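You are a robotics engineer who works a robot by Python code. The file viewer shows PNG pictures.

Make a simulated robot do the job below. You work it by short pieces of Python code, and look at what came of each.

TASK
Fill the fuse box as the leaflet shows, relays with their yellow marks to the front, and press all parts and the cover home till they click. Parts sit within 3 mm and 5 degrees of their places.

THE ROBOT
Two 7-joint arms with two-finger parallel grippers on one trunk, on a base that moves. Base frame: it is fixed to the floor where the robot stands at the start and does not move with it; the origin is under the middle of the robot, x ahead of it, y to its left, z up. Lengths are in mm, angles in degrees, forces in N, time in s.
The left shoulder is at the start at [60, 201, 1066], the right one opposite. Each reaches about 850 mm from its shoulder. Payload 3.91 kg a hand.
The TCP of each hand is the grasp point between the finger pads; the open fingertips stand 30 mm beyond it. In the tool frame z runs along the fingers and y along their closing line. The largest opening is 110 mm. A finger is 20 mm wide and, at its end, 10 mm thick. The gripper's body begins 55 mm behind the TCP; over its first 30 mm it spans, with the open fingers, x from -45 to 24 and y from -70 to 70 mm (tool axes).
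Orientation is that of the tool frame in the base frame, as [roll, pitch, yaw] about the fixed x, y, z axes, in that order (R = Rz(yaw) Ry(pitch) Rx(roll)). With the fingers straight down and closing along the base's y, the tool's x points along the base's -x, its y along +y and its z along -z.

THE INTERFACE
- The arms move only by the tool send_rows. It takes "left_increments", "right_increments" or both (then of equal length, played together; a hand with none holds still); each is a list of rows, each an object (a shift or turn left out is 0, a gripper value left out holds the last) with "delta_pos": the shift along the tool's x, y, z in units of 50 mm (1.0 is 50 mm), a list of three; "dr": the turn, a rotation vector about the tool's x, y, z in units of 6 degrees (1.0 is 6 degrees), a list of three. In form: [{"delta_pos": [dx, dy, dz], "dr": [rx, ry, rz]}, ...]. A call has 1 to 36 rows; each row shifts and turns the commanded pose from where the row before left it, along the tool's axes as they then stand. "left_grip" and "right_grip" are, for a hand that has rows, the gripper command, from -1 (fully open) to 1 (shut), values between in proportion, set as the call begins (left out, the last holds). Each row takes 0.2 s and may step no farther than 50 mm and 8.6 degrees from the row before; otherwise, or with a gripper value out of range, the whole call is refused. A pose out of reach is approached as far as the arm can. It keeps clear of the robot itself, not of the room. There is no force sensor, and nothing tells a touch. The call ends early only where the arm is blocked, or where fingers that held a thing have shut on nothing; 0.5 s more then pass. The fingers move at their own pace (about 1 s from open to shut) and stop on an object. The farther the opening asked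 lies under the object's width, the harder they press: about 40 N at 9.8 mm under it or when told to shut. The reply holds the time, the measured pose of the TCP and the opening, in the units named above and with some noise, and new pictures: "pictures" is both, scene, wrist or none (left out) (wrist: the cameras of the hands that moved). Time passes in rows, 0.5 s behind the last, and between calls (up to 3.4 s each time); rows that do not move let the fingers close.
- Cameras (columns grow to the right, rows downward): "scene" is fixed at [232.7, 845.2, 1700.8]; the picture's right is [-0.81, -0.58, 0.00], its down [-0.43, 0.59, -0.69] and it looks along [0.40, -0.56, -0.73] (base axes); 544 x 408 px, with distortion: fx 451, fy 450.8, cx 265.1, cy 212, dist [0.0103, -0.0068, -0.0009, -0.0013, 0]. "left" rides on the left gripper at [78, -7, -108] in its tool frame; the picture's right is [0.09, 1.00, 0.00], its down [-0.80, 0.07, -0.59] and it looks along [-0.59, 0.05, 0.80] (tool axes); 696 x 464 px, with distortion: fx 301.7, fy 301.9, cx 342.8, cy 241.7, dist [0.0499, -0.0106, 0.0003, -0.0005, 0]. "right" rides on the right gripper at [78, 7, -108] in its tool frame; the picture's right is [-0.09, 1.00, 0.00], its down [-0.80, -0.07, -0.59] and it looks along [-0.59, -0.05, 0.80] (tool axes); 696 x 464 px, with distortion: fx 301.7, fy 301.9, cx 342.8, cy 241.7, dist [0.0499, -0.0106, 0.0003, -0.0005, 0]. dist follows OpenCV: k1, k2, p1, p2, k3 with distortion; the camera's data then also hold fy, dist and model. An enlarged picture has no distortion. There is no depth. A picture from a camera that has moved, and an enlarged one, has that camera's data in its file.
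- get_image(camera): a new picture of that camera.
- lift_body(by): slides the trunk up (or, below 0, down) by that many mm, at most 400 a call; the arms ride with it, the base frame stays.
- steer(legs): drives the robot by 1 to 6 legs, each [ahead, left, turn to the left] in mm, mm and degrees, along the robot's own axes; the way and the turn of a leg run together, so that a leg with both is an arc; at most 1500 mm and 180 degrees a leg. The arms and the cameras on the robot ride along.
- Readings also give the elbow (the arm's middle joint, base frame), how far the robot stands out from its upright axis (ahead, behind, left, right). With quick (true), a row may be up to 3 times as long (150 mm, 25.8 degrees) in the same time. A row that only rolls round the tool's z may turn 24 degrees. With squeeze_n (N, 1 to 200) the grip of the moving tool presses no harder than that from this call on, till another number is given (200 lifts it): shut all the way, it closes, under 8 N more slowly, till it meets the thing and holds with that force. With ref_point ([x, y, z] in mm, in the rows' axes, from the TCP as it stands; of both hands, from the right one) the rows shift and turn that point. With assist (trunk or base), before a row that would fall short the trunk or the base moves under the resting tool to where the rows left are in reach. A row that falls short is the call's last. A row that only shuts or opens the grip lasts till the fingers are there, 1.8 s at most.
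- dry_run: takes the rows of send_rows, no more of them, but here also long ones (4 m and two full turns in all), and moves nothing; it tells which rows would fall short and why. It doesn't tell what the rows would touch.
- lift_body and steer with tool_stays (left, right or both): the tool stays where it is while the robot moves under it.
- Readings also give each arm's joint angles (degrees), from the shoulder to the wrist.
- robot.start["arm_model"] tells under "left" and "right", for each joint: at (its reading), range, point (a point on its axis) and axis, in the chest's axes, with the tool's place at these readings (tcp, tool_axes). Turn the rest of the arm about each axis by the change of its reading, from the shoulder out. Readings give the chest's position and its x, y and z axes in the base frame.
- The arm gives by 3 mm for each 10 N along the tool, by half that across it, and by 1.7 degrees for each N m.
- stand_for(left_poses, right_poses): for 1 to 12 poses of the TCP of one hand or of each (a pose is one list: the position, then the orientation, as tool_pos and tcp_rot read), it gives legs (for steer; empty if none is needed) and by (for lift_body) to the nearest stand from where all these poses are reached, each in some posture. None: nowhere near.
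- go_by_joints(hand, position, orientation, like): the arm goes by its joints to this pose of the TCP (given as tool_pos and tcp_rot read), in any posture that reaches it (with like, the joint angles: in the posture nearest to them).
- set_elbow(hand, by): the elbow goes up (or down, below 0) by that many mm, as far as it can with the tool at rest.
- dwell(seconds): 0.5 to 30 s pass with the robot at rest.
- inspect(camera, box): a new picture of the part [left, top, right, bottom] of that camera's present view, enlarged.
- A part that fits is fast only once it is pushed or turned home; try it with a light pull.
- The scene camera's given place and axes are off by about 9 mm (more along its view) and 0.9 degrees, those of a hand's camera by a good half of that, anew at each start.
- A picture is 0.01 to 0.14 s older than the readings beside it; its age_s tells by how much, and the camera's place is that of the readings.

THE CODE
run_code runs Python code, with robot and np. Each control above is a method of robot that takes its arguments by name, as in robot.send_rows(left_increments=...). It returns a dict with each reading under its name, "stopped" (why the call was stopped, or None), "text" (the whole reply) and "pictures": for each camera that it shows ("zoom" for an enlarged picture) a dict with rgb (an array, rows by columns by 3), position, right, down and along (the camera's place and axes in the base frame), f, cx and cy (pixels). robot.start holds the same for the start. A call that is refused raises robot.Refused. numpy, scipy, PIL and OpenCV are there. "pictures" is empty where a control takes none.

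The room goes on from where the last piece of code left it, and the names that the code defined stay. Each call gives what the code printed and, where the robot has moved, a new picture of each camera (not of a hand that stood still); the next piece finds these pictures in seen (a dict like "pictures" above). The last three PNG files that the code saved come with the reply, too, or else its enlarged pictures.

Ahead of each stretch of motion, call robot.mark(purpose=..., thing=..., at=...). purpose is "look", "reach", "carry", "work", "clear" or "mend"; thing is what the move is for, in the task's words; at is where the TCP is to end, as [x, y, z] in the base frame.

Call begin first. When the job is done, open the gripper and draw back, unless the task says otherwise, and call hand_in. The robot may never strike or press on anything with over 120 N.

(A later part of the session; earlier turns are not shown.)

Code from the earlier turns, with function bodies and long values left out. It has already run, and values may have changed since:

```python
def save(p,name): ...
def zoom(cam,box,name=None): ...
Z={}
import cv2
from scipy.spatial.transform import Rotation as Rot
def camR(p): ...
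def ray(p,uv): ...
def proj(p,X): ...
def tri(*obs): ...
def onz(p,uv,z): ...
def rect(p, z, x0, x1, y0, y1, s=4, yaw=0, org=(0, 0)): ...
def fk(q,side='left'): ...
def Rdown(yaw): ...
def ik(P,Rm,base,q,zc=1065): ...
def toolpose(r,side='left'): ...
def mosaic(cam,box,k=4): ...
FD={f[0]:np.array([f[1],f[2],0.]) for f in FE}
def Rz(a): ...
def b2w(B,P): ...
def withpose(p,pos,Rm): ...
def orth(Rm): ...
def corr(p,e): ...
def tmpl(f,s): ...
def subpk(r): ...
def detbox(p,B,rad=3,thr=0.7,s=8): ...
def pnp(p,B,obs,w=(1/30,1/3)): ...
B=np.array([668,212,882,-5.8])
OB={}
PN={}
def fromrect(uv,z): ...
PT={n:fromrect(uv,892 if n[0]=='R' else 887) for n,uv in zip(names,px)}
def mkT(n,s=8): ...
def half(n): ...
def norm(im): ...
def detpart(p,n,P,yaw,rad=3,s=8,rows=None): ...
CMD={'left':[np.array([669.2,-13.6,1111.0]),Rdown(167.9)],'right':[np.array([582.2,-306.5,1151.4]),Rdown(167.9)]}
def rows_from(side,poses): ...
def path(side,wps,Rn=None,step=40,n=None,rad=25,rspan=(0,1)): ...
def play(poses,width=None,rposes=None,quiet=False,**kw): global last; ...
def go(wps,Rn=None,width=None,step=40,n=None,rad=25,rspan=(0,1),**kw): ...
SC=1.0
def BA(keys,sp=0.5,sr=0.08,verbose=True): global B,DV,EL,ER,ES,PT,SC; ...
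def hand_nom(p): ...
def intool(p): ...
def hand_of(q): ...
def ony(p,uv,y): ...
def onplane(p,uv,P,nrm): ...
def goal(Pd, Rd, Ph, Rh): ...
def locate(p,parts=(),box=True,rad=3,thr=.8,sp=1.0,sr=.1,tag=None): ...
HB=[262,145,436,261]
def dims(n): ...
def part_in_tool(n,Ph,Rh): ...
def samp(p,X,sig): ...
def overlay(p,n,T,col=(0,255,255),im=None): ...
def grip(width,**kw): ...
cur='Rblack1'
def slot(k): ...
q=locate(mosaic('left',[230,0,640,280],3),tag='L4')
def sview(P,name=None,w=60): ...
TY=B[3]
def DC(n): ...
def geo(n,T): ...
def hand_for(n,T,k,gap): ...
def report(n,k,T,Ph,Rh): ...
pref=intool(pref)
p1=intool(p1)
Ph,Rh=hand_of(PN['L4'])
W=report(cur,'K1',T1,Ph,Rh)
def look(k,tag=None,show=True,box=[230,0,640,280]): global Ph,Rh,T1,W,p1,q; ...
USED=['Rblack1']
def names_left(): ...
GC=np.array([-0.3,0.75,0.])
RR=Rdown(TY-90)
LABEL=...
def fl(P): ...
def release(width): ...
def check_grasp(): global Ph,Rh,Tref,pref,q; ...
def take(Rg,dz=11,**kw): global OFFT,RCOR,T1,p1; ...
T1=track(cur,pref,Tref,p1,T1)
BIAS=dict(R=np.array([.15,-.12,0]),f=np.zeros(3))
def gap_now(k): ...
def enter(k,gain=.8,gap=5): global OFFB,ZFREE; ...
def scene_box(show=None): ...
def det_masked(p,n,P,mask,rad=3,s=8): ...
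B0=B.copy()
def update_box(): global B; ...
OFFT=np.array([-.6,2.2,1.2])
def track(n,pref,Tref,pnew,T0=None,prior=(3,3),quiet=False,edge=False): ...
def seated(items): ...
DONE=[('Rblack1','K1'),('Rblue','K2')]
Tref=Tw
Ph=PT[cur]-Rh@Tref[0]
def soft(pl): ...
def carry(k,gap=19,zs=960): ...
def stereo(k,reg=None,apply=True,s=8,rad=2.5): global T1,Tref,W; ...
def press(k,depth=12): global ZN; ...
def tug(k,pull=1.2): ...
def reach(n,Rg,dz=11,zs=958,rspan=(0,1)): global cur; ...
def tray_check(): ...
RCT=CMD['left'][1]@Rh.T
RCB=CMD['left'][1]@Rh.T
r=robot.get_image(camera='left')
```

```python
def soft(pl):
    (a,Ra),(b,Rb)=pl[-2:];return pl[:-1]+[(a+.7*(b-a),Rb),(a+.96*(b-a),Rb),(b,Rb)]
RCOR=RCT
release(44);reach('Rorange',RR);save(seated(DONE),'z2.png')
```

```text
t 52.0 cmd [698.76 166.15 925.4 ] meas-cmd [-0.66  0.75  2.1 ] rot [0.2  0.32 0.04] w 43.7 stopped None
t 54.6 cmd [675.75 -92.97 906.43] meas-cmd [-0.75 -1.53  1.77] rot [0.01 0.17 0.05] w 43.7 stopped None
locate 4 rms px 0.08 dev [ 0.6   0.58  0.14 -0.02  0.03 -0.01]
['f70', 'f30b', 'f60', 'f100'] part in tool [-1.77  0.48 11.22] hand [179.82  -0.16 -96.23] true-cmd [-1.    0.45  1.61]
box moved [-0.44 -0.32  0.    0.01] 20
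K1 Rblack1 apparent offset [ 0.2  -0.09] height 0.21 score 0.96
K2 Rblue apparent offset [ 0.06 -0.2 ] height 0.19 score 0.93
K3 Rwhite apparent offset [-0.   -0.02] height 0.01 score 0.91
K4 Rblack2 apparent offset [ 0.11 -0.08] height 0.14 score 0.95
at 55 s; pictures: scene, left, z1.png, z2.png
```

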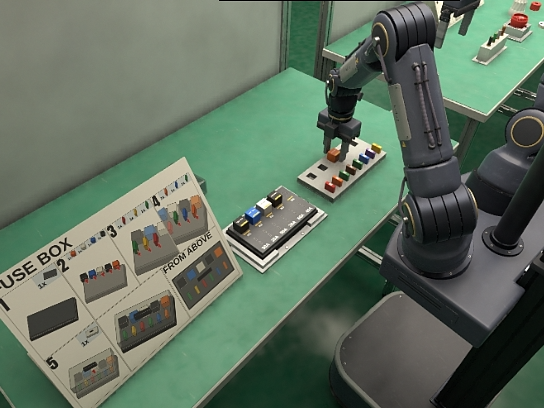

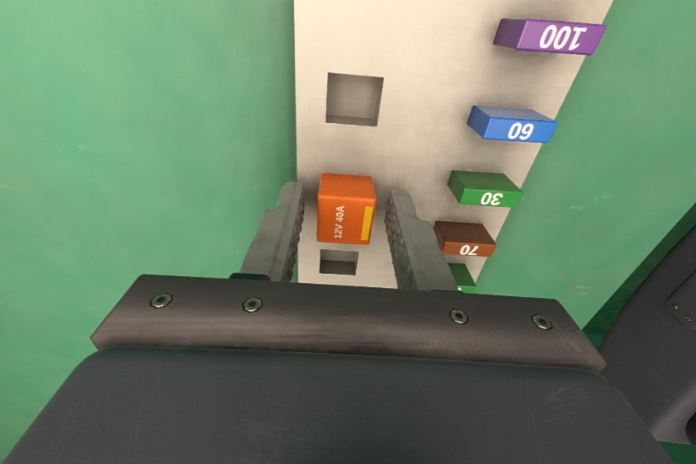

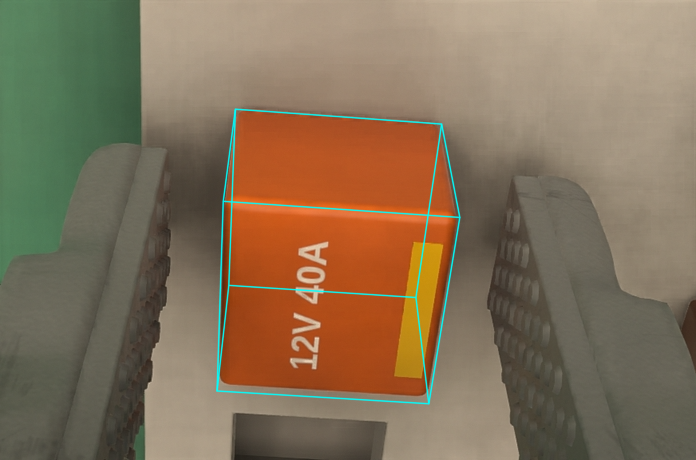

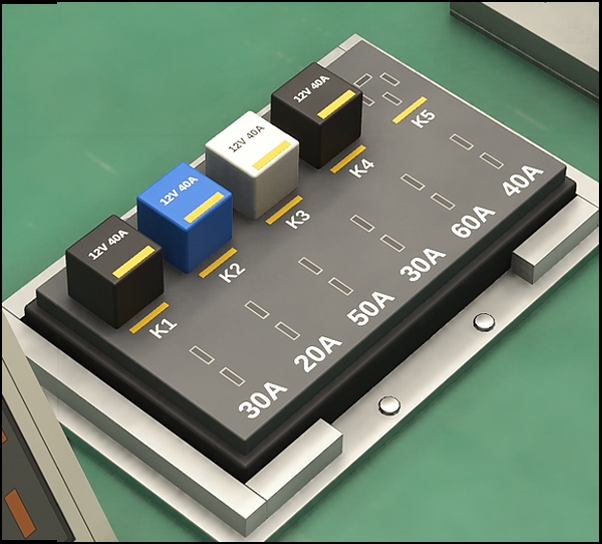

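```python
# the printed ratings and names as further landmarks of the box
TX={}
def hp1(v):
    g=cv2.GaussianBlur(v.astype(np.float32).mean(2),(0,0),1.5);return g-cv2.GaussianBlur(g,(0,0),10)
def patch(p,Bx,F,a,b,s=8): return hp1(rect(p,Bx[2]+F[2],F[0]*SC-a-1e-6,F[0]*SC+a,F[1]*SC-b-1e-6,F[1]*SC+b,s=s,yaw=Bx[3],org=Bx[:2]))
def dettx(p,Bx,n,rad=3):
    F=FD[n];T,a,b=TX[n];im=patch(p,Bx,F,a+rad,b+rad)
    if im.std()<1: return None
    k=subpk(cv2.matchTemplate(im,T,cv2.TM_CCOEFF_NORMED))
    if k is None or k[2]<.9: return None
    return proj(p,b2w(Bx,F*SC+[-k[0]/8,-k[1]/8,0]))[0]
for n,F,a,b in [(f'A{i+1}',[-48,80-32*i,0.],6,12) for i in range(6)]+[(f'N{i+1}',[4.5,80-40*i,0.],4.5,7) for i in range(5)]:
    FD[n]=np.array(F);src=PN['L4'] if n=='A1' else PN['L1'];TX[n]=(patch(src,B0,FD[n],a+3,b+3)[24:-24,24:-24],a,b)
    u=dettx(PN['S0'],B0,n)
    if u is not None: OB['S0'][n]=u;X,res=tri((PN['S0'],u),(src,proj(src,b2w(B0,FD[n]*SC))[0]));print(n,(X-B0[:3])@Rz(B0[3])/SC-FD[n],end='; ')
_detbox=detbox
def detbox(p,Bx,rad=3,thr=.7,s=8):
    ob=_detbox(p,Bx,rad,thr,s)
    for n in TX:
        u=dettx(p,Bx,n,rad)
        if u is not None: ob[n]=u
    return ob
print();update_box()
RCT=CMD['left'][1]@Rh.T
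take(RR);RCOR=RCB;carry('K5');stereo('K5');RCB=CMD['left'][1]@Rh.T
```

```text
A1 [-0.12  0.08 -0.2 ]; A2 [-0.02  0.11 -0.15]; A3 [-0.    0.09 -0.13]; A4 [ 0.02  0.07 -0.1 ]; A5 [ 0.02  0.04 -0.07]; A6 [-0.02  0.06 -0.17]; N1 [ 0.03  0.16 -0.19]; N2 [ 0.02  0.11 -0.15]; N3 [ 0.04  0.07 -0.1 ]; N4 [ 0.04  0.12 -0.23]; N5 [ 0.04  0.09 -0.2 ]; 
box moved [-0.44 -0.31  0.    0.  ] 31
t 55.6 cmd [676.14 -91.56 906.21] meas-cmd [-1.34  1.56  2.49] rot [ 0.34  0.02 -0.01] w 26.8 stopped None
track [ 1.41 -0.04 -0.42 -0.18  0.14  0.04] res 0.14
in hand [ 1.11  0.71 10.59]
t 58.1 cmd [694.54 126.81 941.42] meas-cmd [-0.94  1.39  1.18] rot [ 0.01 -0.05  0.05] w 26.8 stopped None
locate 7 rms px 0.18 dev [-0.15  1.05  0.13 -0.05  0.02 -0.01]
track [ 0.05 -0.   -0.07  0.14  0.02  0.  ] res 0.14
vs K5 : underside [-0.26  0.2  18.48] tips [-0.21  0.15] turn [-0.23 -0.26  0.07] true-cmd [-1.23  2.32  0.28]
in hand [ 1.16  0.7  10.52]
stereo: along ray 0.16, miss 0.24, score 0.97
vs K5 : underside [-0.27  0.28 18.34] tips [-0.21  0.24] turn [-0.23 -0.26  0.07] true-cmd [-1.23  2.32  0.28]
at 58 s; pictures: scene, left, z1.png
```

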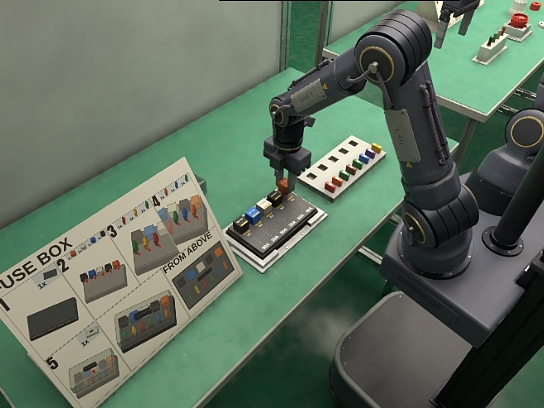

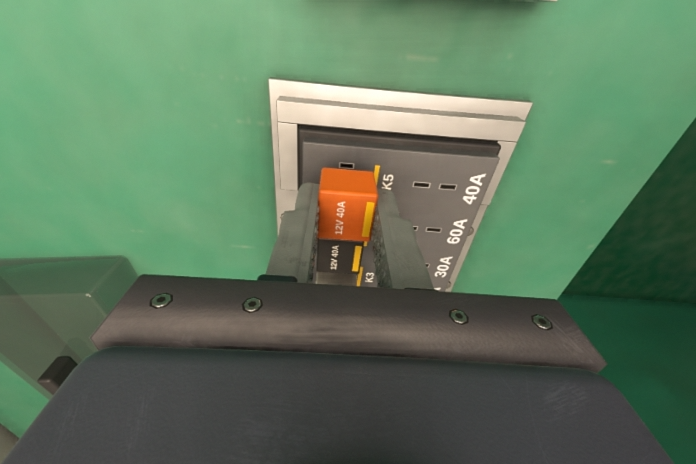

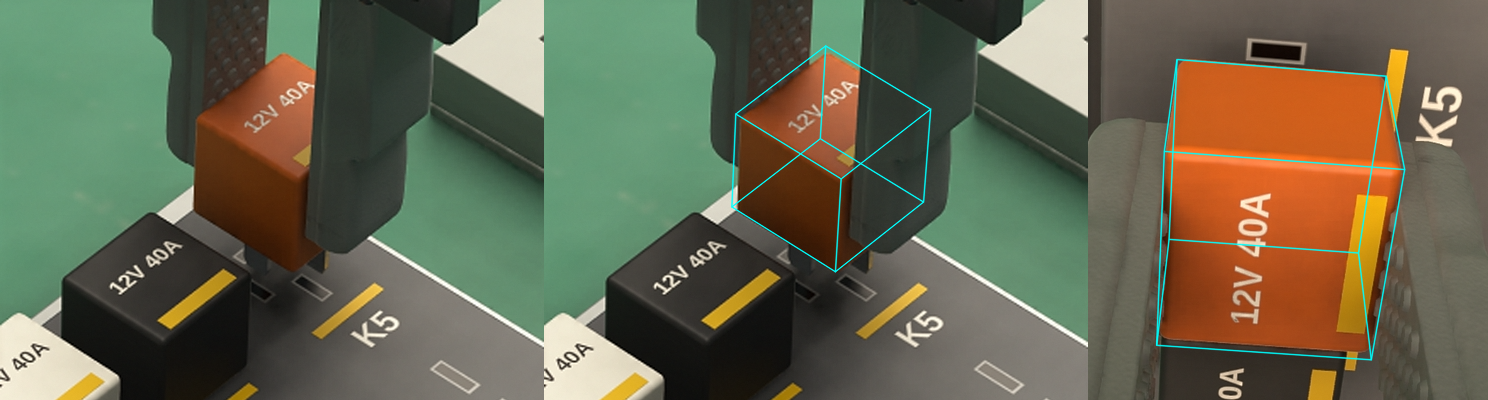

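```python
enter('K5',gain=.9);press('K5');tug('K5')
# finger profile (near face, tool x about 9.5) for the narrow gaps between fuses
pz=intool(Z['fingL110'])
for uv in [(462,75),(385,66),(335,85),(290,140),(245,218),(210,228),(155,233),(80,330),(0,418)]: print(onplane(pz,uv,np.array([9.2,0,0]),np.array([1.,0,0])))
```

```text
t 59.5 cmd [694.98 126.37 928.08] meas-cmd [-0.68  0.33  3.72] rot [0.19 0.07 0.22] w 26.8 stopped None
locate 5 rms px 0.21 dev [ 0.03 -0.6  -0.46  0.01  0.05 -0.05]
track [-0.    0.    0.   -0.07  0.01  0.  ] res 0.14
vs K5 : underside [ 0.11 -0.08  7.6 ] tips [ 0.1  -0.05] turn [ 0.16  0.08 -0.06] true-cmd [-1.15  2.08  2.88]
in hand [ 1.08  0.71 10.65]
t 60.5 cmd [694.98 126.37 911.98] meas-cmd [-1.38  2.13 13.42] rot [0.19 0.07 0.22] w 26.8 stopped None
locate 5 rms px 0.18 dev [ 0.6   0.08 -0.51  0.    0.04  0.01]
track [ 0.01  0.02 -0.02  0.06  0.   -0.  ] res 0.14
vs K5 : underside [ 0.13 -0.    0.99] tips [0.12 0.03] turn [0.17 0.06 0.03] true-cmd [-1.1   2.15 12.35]
in hand [ 1.08  0.73 10.64]
press N about 40
t 61.4 cmd [694.98 126.37 925.18] meas-cmd [0.12 1.73 0.32] rot [0.11 0.28 0.12] w 26.8 stopped None
locate 5 rms px 0.21 dev [ 1.19  0.74  0.34 -0.03  0.05 -0.01]
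track [ 0.01 -0.02 -0.01  0.    0.    0.01] res 0.14
vs K5 : underside [ 0.28 -0.2   1.5 ] tips [ 0.25 -0.17] turn [ 0.14  0.16 -0.01] true-cmd [-0.92  1.96 -0.36]
in hand [ 1.09  0.72 10.62]
pull N about 2
[  9.2  -55.23  29.65]
[  9.2  -61.92  30.25]
[  9.2  -64.76  26.01]
[  9.2  -65.    15.94]
[  9.2  -64.01   3.56]
[  9.2  -65.88   1.81]
[  9.2  -69.32   0.58]
[  9.2  -69.05 -12.32]
[  9.2  -69.53 -22.46]
at 61 s; pictures: scene, left, z1.png
```

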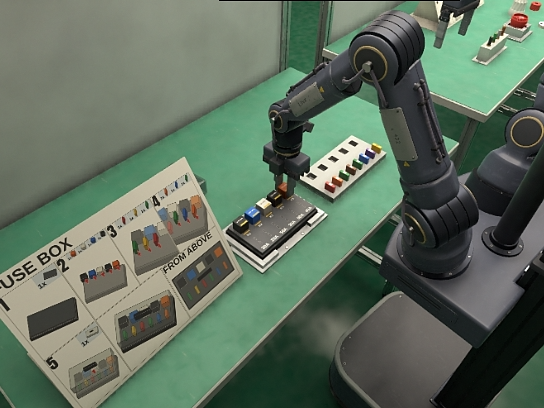

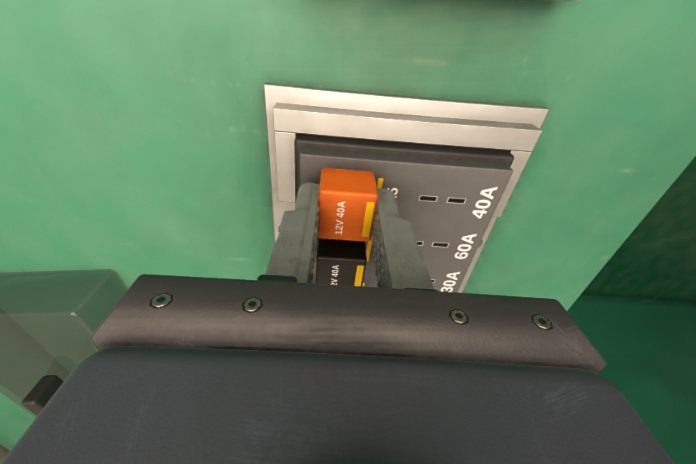

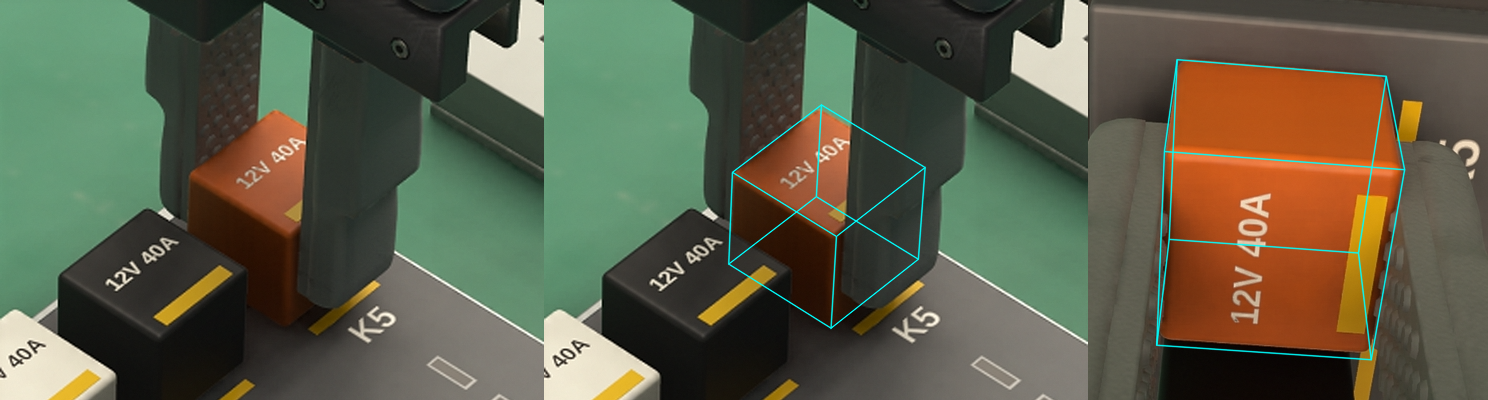

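```python
tc=tray_check()
RF=Rdown(TY+180);LB=[60,90,640,290]
release(44)
c0=CMD['left'][0];robot.mark(purpose='clear',thing=LABEL[cur],at=fl([c0[0],c0[1],955]));go([[c0[0],c0[1],955]],n=2)
cur='f30a';RCOR=RCT;Pd=PT[cur]+Rz(TY)@DC(cur)+[0,0,14]-RF@GC;c=Pd-OFFT
robot.mark(purpose='reach',thing=LABEL[cur],at=fl(Pd))
play(soft(path('left',[[c[0],c[1],955],c+[0,0,25]],RCOR@RF,step=42,rad=20)),width=21)
check_grasp();save(q,'z3.png');save(seated(DONE),'z2.png')
```

```text
tray {'f50': [-0.0, -0.0], 'f40': [-0.1, 0.0], 'f30a': [-0.1, 0.0], 'f70': [0.0, -0.2], 'f30b': [0.0, -0.2], 'f60': [-0.0, -0.2], 'f100': [-0.0, -0.3], 'f20': [-0.0, -0.3]}
t 62.1 cmd [694.98 126.37 925.18] meas-cmd [ 0.22 -0.07  2.92] rot [0.1  0.18 0.12] w 44.0 stopped None
t 63.1 cmd [694.98 126.37 955.  ] meas-cmd [-0.68  1.23  0.5 ] rot [0.11 0.28 0.12] w 44.0 stopped None
t 66.3 cmd [610.59 -37.75 929.22] meas-cmd [-1.19 -0.15  1.28] rot [0.35 0.12 0.19] w 20.7 stopped None
locate 6 rms px 0.10 dev [ 1.62 -0.29 -1.28  0.01  0.06 -0.09]
['f50', 'f30a', 'f70', 'f30b', 'f60', 'f100'] part in tool [-1.39  1.07 38.72] hand [179.81  -0.12 174.24] true-cmd [-1.86  0.8   1.21]
box moved [ 0.39 -0.38  0.   -0.01] 28
K1 Rblack1 apparent offset [ 0.18 -0.08] height 0.19 score 0.96
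K2 Rblue apparent offset [ 0.05 -0.2 ] height 0.18 score 0.93
K3 Rwhite apparent offset [-0.01 -0.03] height 0.01 score 0.91
K4 Rblack2 apparent offset [ 0.12 -0.07] height 0.14 score 0.95
K5 Rorange apparent offset [ 0.32 -0.45] height 0.57 score 0.92
at 66 s; pictures: scene, left, z1.png, z3.png, z2.png
```

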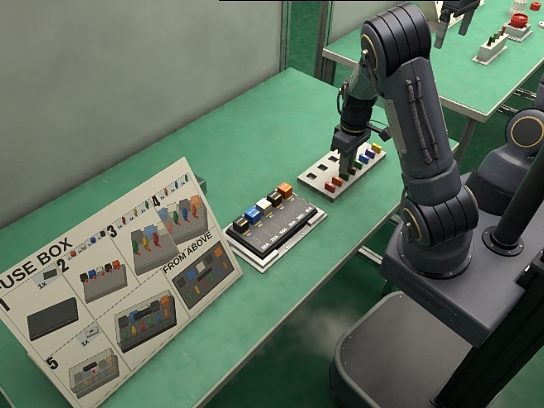

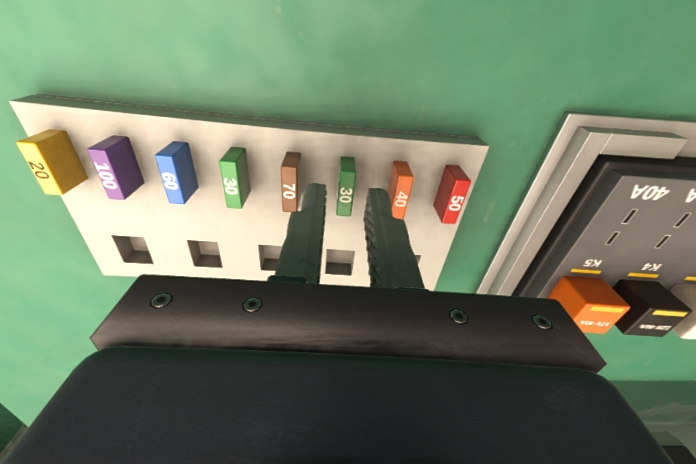

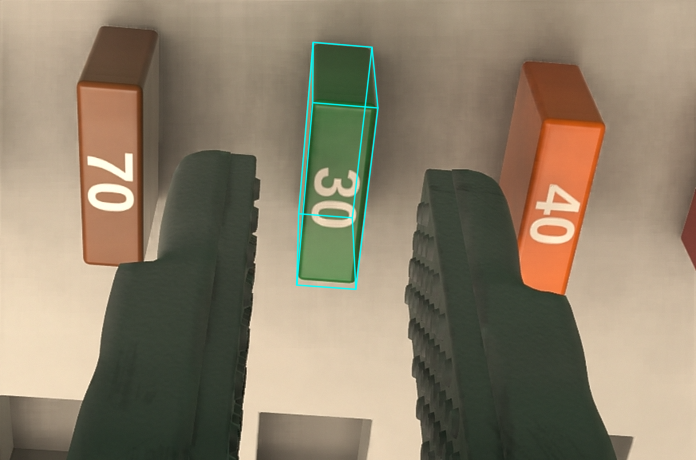

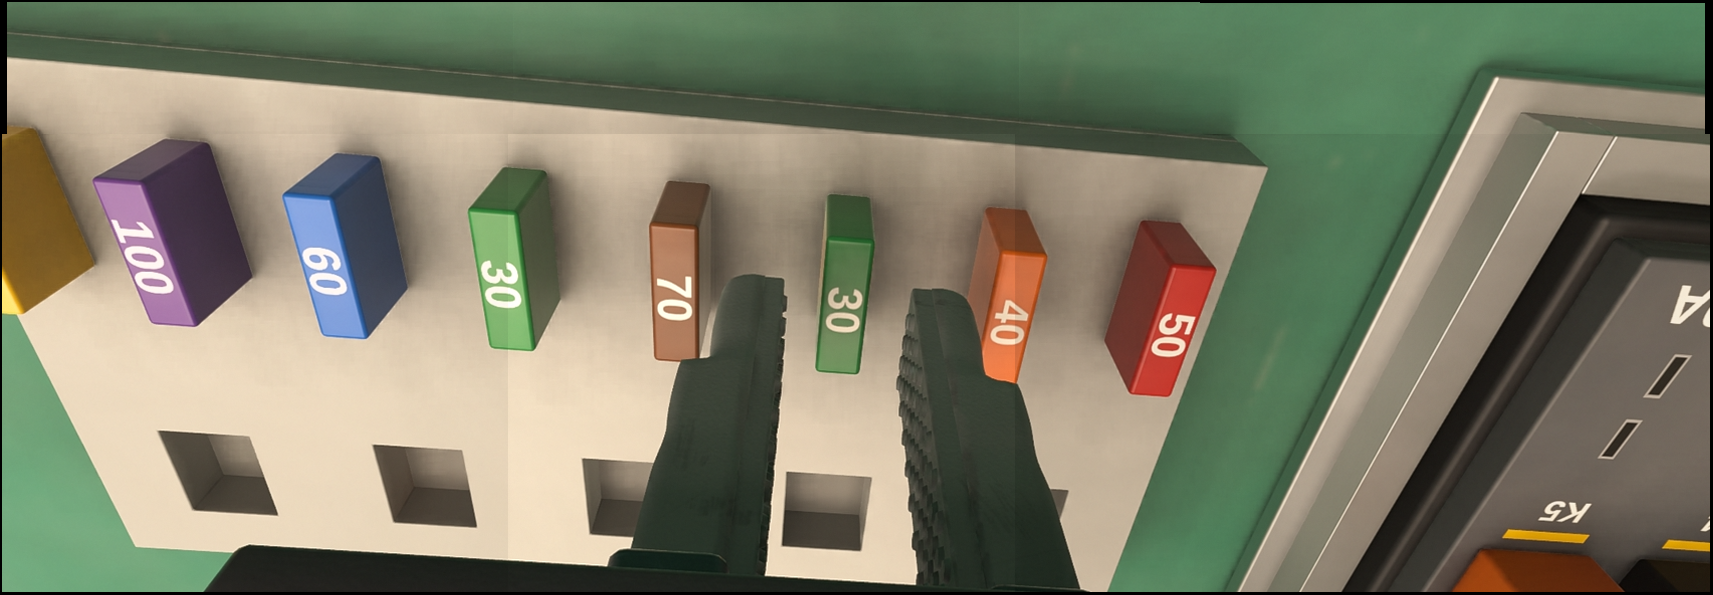

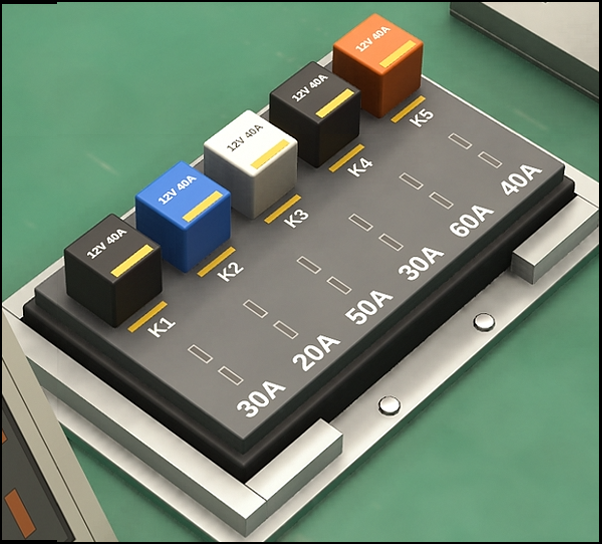

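```python
m=mosaic('left',[540,170,696,345],6);qq=locate(m,sp=2,sr=.2);sv=corr(mosaic('scene',[222,170,312,238],6),ES)
ims=[]
for n,k in DONE:
    P=slot(k)+[0,0,26.9]-Rz(TY)@DC(n);row=[]
    ref=rect(PN['L3'],PT['Rblack1'][2],-0.5,8,-11,11,s=8,yaw=TY,org=PT['Rblack1'][:2]).astype(np.float32)[...,2];ref=cv2.GaussianBlur(ref,(0,0),2.5)
    us=[]
    for p in (sv,qq):
        im=rect(p,P[2],-3.5,11,-14,14,s=8,yaw=TY,org=P[:2]).astype(np.float32).mean(2)*(-1 if n=='Rwhite' else 1)
        kk=subpk(cv2.matchTemplate(im,ref,cv2.TM_CCOEFF_NORMED)) if im.std()>1 else None
        if kk and kk[2]>.6: us.append((p,proj(p,b2w(np.r_[P,TY],[-kk[0]/8,-kk[1]/8,0]))[0]));print(k,p['cam'],-np.array(kk[:2])/8,round(kk[2],2))
    if len(us)==2: X,res=tri(*us);print('   3D',(X-P)@Rz(TY),res)
a=rect(sv,B[2],5,60,-100,100,s=8,yaw=B[3],org=B[:2]);b=rect(qq,B[2],5,60,-100,100,s=8,yaw=B[3],org=B[:2])
for im in (a,b):
    for j in range(0,1600,16): im[int((60-17)*8),j:j+4]=(0,255,255)
save(np.vstack([a,b]),'z1.png');save(m,'z2.png')
for p in (sv,qq):
    d=(slot('K4')-p['position'])@Rz(TY);print('tan',d[0]/-d[2],d[1]/-d[2])
```

```text
locate 7 rms px 0.49 dev [ 2.03 -0.45 -1.18 -0.11  0.02 -0.17]
K1 scene [0.11 0.08] 0.95
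K2 scene [-0.04  0.08] 0.93
K3 scene [-0.   -0.02] 0.94
K4 scene [0.14 0.01] 0.95
K4 left [0.04 0.02] 0.94
   3D [0.09 0.04 0.01] [0.04 0.04]
K5 scene [ 0.35 -0.34] 0.97
K5 left [0.3  0.08] 0.84
   3D [ 0.16 -0.15  0.19] [0.05 0.05]
tan 0.6440716290812614 -0.7651810232355167
tan 0.9347472408528439 1.3940801914357746
at 66 s; pictures: z1.png, z2.png
```

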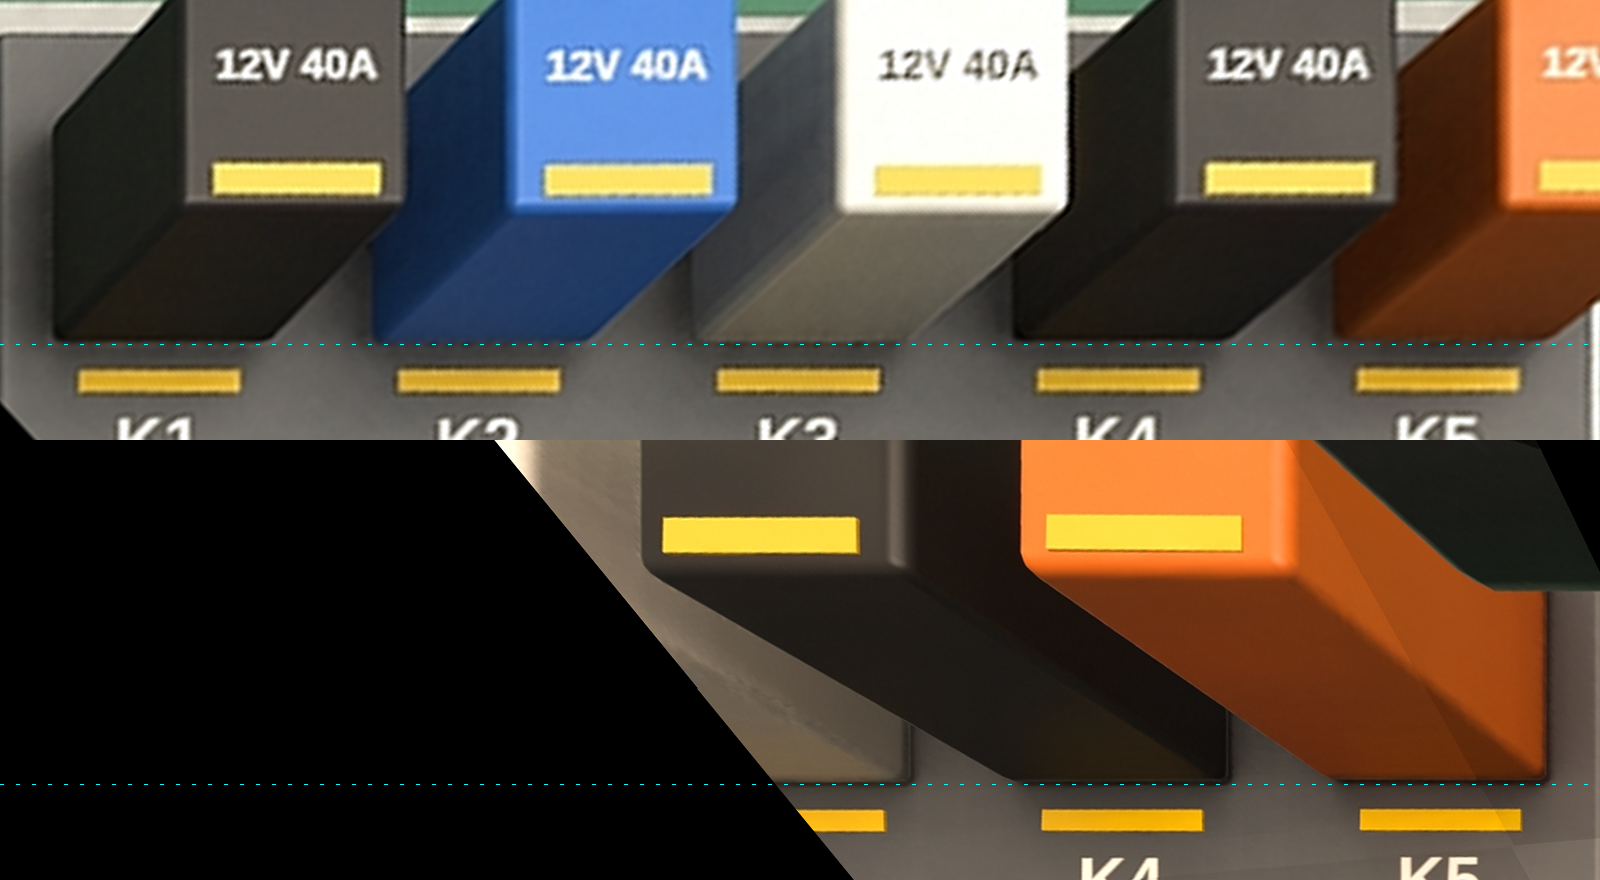

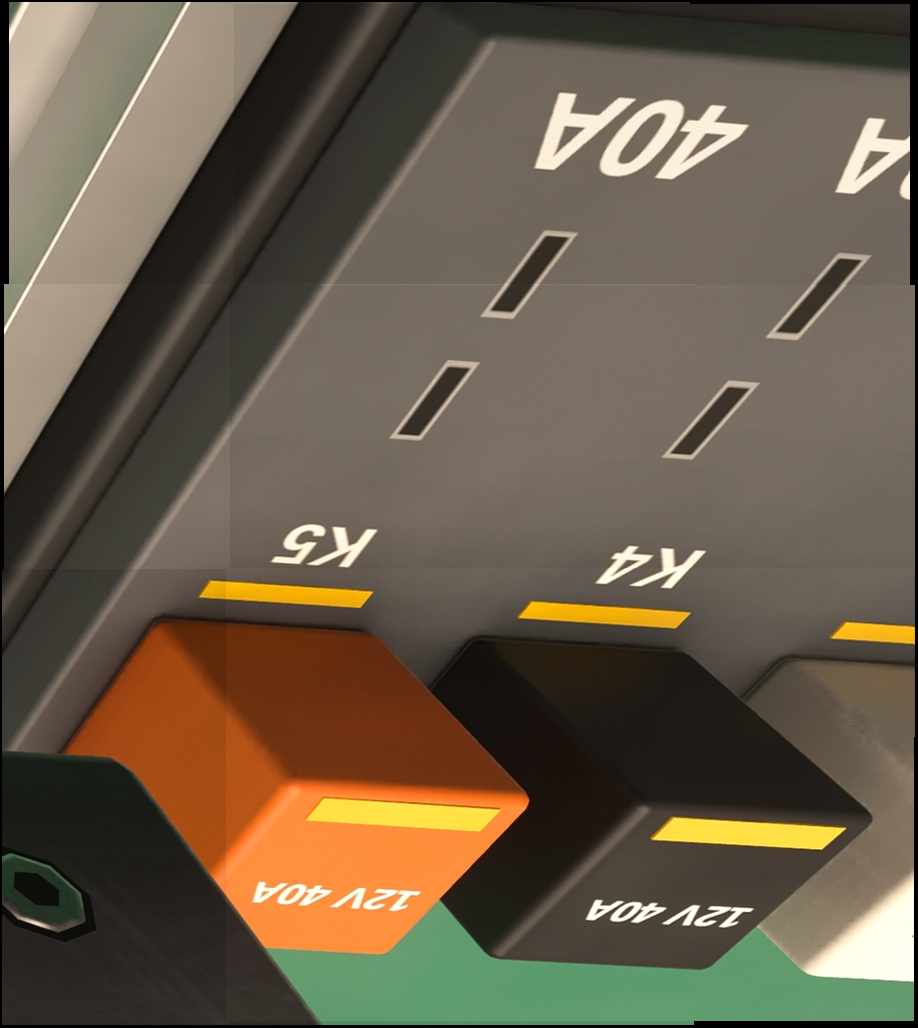

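```python
Pd=PT[cur]+Rz(TY)@DC(cur)+[0,0,14]-RF@GC;c,Rc=goal(Pd,RF,Ph,Rh)
play(soft(path('left',[c],Rc,n=2)))
check_grasp();RCT=CMD['left'][1]@Rh.T
_=sview(PT[cur],'z2.png',w=50)
```

```text
t 67.2 cmd [611.65 -37.4  904.5 ] meas-cmd [-0.95  0.6   2.4 ] rot [ 0.22 -0.06  0.4 ] w 20.7 stopped None
locate 4 rms px 0.08 dev [ 0.04 -0.89 -1.76  0.02 -0.01 -0.08]
['f50', 'f70', 'f30b', 'f60'] part in tool [-0.64  0.55 13.78] hand [-179.78    0.18  174.27] true-cmd [-2.22  1.09  0.99]
at 67 s; pictures: scene, left, z1.png, z2.png
```

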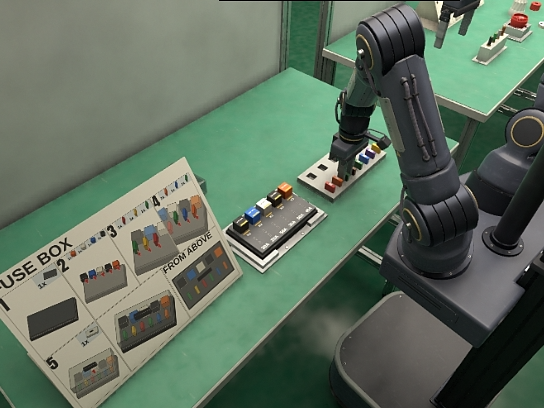

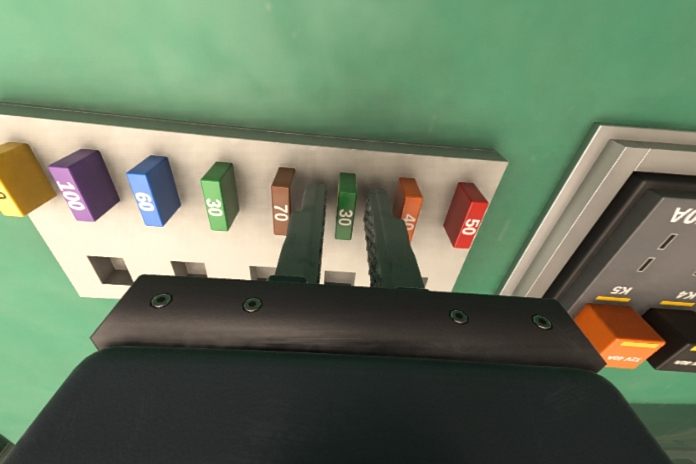

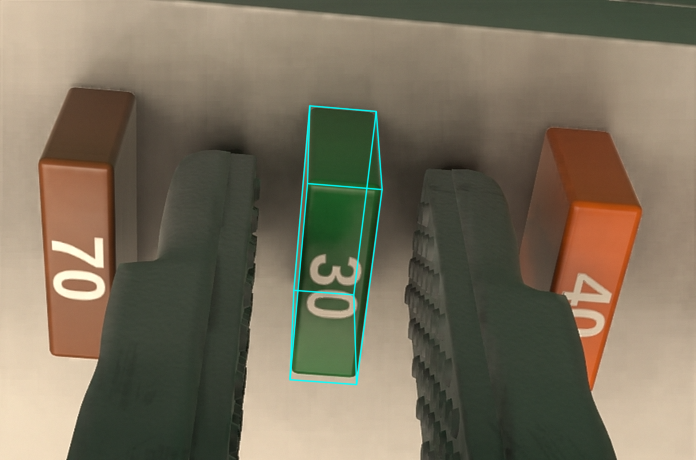

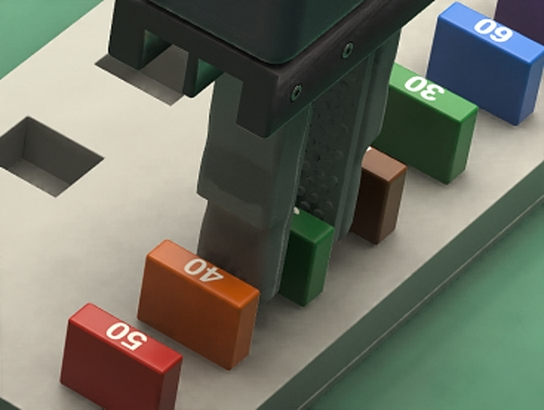

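```python
_track=track
def track(n,pref,Tref,pnew,T0=None,prior=None,**kw):
    if prior is None: prior=(3,3) if n[0]=='R' else (np.array([3,3,.02]),.02)
    return _track(n,pref,Tref,pnew,T0,prior,**kw)
def takef():
    global T1,p1,OFFT,Tref,pref,Ph,Rh,q
    OFFT=.3*OFFT+.7*(Ph-CMD['left'][0]);y0=np.degrees(Rot.from_matrix(Rh@RF.T).as_rotvec())
    Pd=PT[cur]+Rz(TY)@DC(cur)+[0,0,14]-RF@GC;c,Rc=goal(Pd,RF,Ph,Rh);Rc=Rot.from_rotvec(-.6*np.radians(y0)).as_matrix()@CMD['left'][1]
    r=play([(c,Rc)]*3,width=0)
    assert 5.5<r['left_width']<10,r['left_width']
    q=locate(mosaic('left',LB,3),[n for n in names_left() if n!=cur]);Ph,Rh=hand_of(q);T0=part_in_tool(cur,Ph,Rh)
    p1=intool(zoom('left',HB));T1=track(cur,pref,Tref,p1,T0);print('in hand',geo(cur,T1)[0],np.degrees(Rot.from_matrix(T1[1]@(RF.T@Rz(TY)).T).as_rotvec()))
    rv=Rot.from_matrix(T1[1]@(RF.T@Rz(TY)).T).as_rotvec()*[0,1,0];T1=(T1[0],Rot.from_rotvec(rv).as_matrix()@RF.T@Rz(TY))
    save(np.hstack([overlay(pref,cur,geo(cur,Tref))[:,200:500],overlay(p1,cur,geo(cur,T1))[:,200:500]]),'z2.png')
    pref,Tref=p1,T1;USED.append(cur)
LB=[20,90,696,330]
def look(k,tag=None,show=True):
    global Ph,Rh,T1,W,p1,q
    q=locate(mosaic('left',[40,90,660,300],3),[],tag=tag);Ph,Rh=hand_of(q)
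    p1=intool(zoom('left',HB));T1=track(cur,pref,Tref,p1,T1,prior=(1,.3));W=report(cur,k,T1,Ph,Rh)
    if show:
        sv=sview(slot(k)+[0,0,15],w=44);a=overlay(sv,cur,W);b=overlay(p1,cur,geo(cur,T1))
        save(np.hstack([sv['rgb'][:400],a[:400],b[0:400,150:550]]),'z1.png')
takef();RCOR=CMD['left'][1]@Rh.T;OFFB=np.array([-1.6,1.8,.5]);carry('F1',gap=21,zs=962);RCB=CMD['left'][1]@Rh.T
```

```text
t 67.9 cmd [612.   -37.68 904.72] meas-cmd [-0.3  -0.02  2.08] rot [ 0.08 -0.05  0.05] w 7.9 stopped None
locate 12 rms px 0.26 dev [ 0.59 -0.69 -0.55 -0.13 -0.01 -0.14]
track [-0.53  0.07  0.02  0.    0.01  0.05] res 0.32
in hand [-0.27  0.76 14.24] [-0.14  0.32 -0.17]
t 71.4 cmd [656.92 289.68 943.44] meas-cmd [-2.22  0.72  2.86] rot [-0.05 -0.03 -0.15] w 7.8 stopped None
locate 18 rms px 0.30 dev [-0.18 -0.84 -1.    0.01  0.06 -0.09]
track [-0.75  0.08  1.17 -0.06 -0.53 -0.24] res 0.15
vs F1 : underside [-0.09 -1.64 20.66] tips [-0.02 -1.66] turn [-0.08 -0.34  0.05] true-cmd [-2.7   0.25  1.32]
at 71 s; pictures: scene, left, z2.png, z1.png
```

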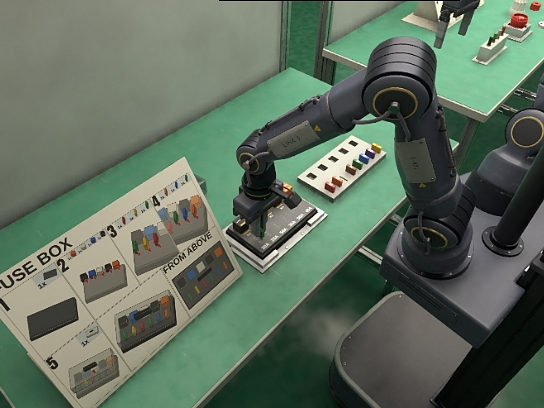

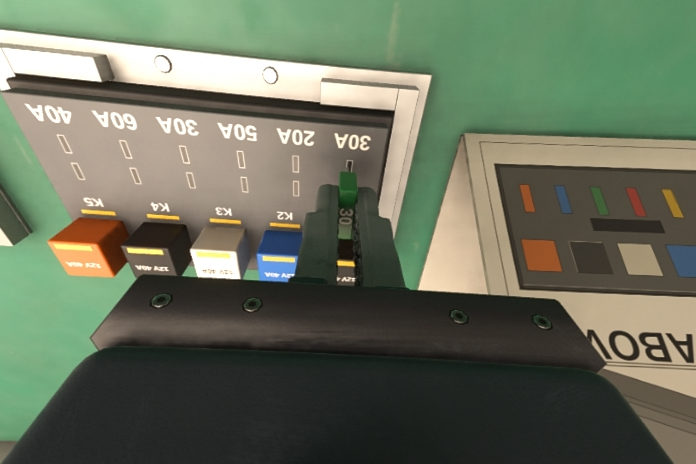

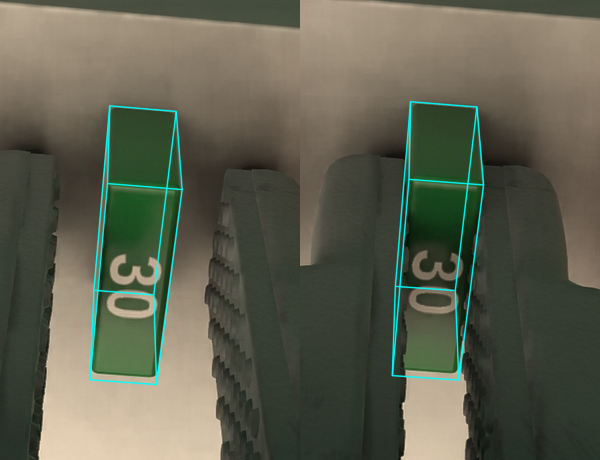

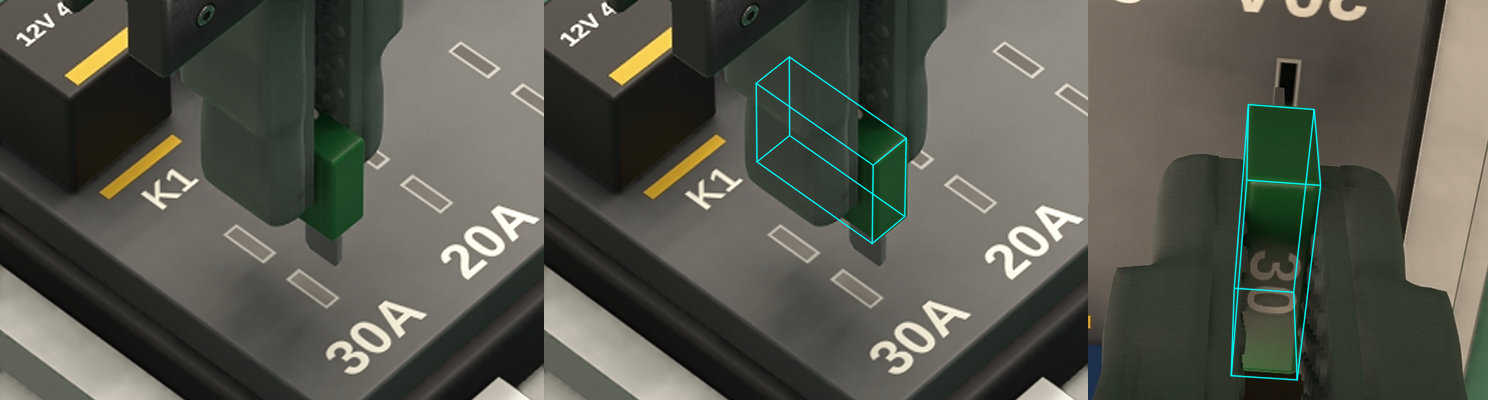

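```python
def look(k,tag=None,show=True):
    global Ph,Rh,T1,W,p1,q
    q=locate(mosaic('left',[40,90,660,300],3),[],tag=tag);Ph,Rh=hand_of(q)
    p1=intool(zoom('left',HB));T1=track(cur,pref,Tref,p1,Tref,prior=(np.array([1,1,.003]),.003));W=report(cur,k,T1,Ph,Rh)
    if show:
        sv=sview(slot(k)+[0,0,15],w=44);a=overlay(sv,cur,W);b=overlay(p1,cur,geo(cur,T1))
        save(np.hstack([sv['rgb'][:400],a[:400],b[0:400,150:550]]),'z1.png')
TIP=np.array([-12.1,0,-22-12.7])
def crop(p,X,r=30,k=8):
    u=proj(p,X)[0];M=np.array([[k,0,k*(r-u[0])],[0,k,k*(r-u[1])]]);o=dict(p)
    o.update(rgb=cv2.warpAffine(np.asarray(p['rgb']).astype(np.uint8),M,(2*r*k,2*r*k),flags=cv2.INTER_CUBIC),f=p['f']*k,cx=k*(p['cx']+r-u[0]),cy=k*(p['cy']+r-u[1]));return o
def tipview(k):
    global cs,cw
    X=W[0]+W[1]@TIP;cs=crop(sview(X,w=44),X,50,5);cw=crop(withpose(zoom('left',[290,130,406,207]),q['position'],camR(q)),X,62,4);ims=[]
    for c_ in (cs,cw):
        im=np.clip(c_['rgb']*1.8,0,255).astype(np.uint8)
        for d in ([0,.5,0],[0,-.5,0],[8,.5,0]):
            u=proj(c_,X+W[1]@np.array(d))[0];cv2.circle(im,(int(round(u[0])),int(round(u[1]))),2,(255,0,0),-1)
        ims.append(im[:496,:496])
    save(np.hstack(ims),'z2.png')
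look('F1');tipview('F1')
```

```text
locate 15 rms px 0.26 dev [-0.18 -0.7  -1.06  0.05  0.06 -0.09]
track [-0.02  0.02  0.    0.    0.   -0.  ] res 0.17
vs F1 : underside [-1.04 -1.72 21.9 ] tips [-1.09 -1.74] turn [-0.14  0.22 -0.19] true-cmd [-2.69  0.25  1.41]
at 71 s; pictures: z1.png, z2.png
```

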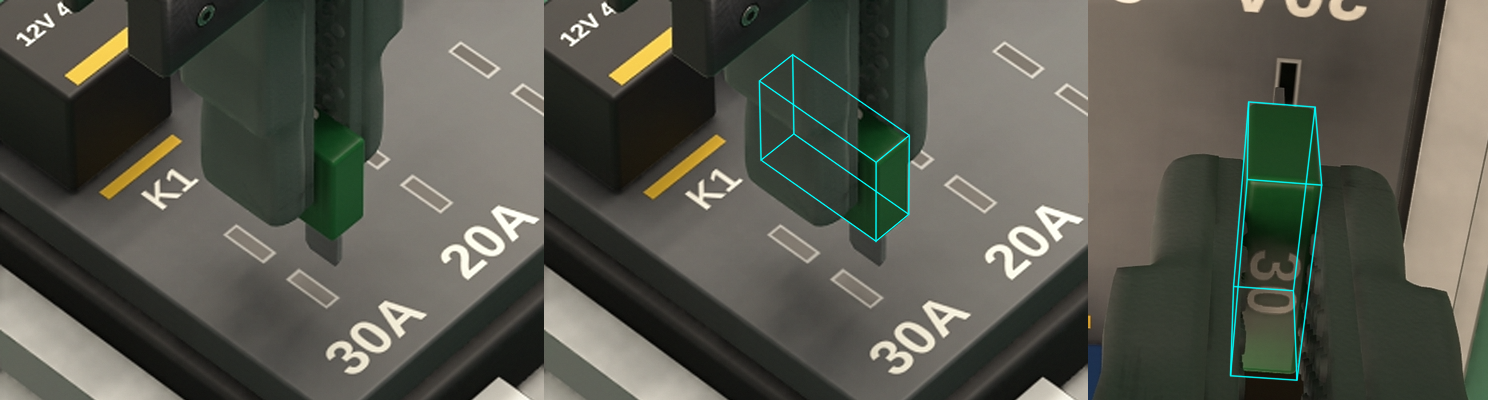

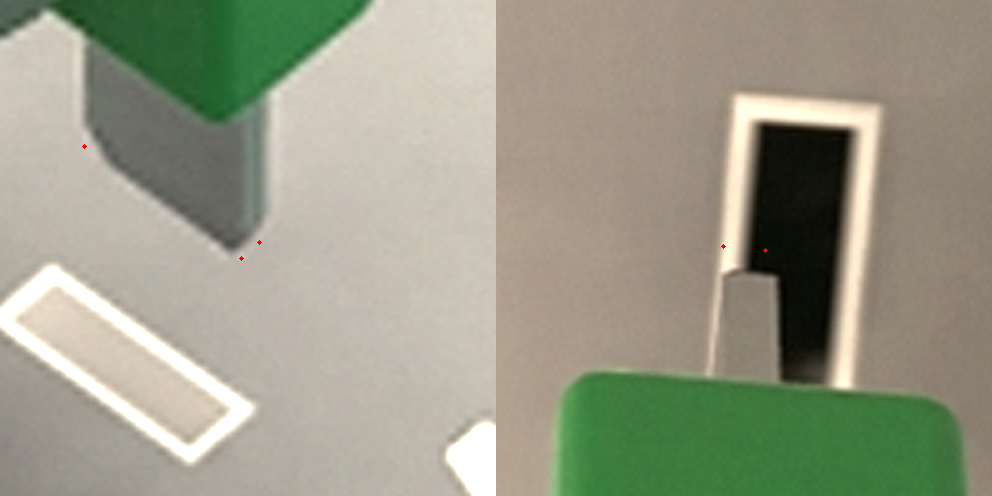

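```python
BIAS['f']=np.array([0.1,-.1,0])
def near(k,gap=16,gain=.85):
    Pd,Rd=hand_for(cur,T1,k,gap);Pd=Pd+Rz(TY)@BIAS[cur[0]];c,Rc=goal(Pd,Rd,Ph,Rh);c0=CMD['left'][0];c[:2]=c0[:2]+gain*(c[:2]-c0[:2])
    play([(c0+(c-c0)*[1,1,.7],Rc),(c,Rc)]);look(k)
near('F1');tipview('F1')
```

```text
t 72.2 cmd [657.9  290.89 937.53] meas-cmd [-2.8  -1.09  2.07] rot [-0.   -0.21  0.15] w 7.8 stopped None
locate 16 rms px 0.29 dev [ 0.36 -0.05 -0.42  0.03  0.05  0.01]
track [-0.02  0.02  0.    0.    0.   -0.  ] res 0.18
vs F1 : underside [ 0.52 -0.79 15.63] tips [ 0.54 -0.76] turn [ 0.16 -0.08  0.29] true-cmd [-2.23 -0.36  1.03]
at 72 s; pictures: scene, left, z1.png, z2.png
```

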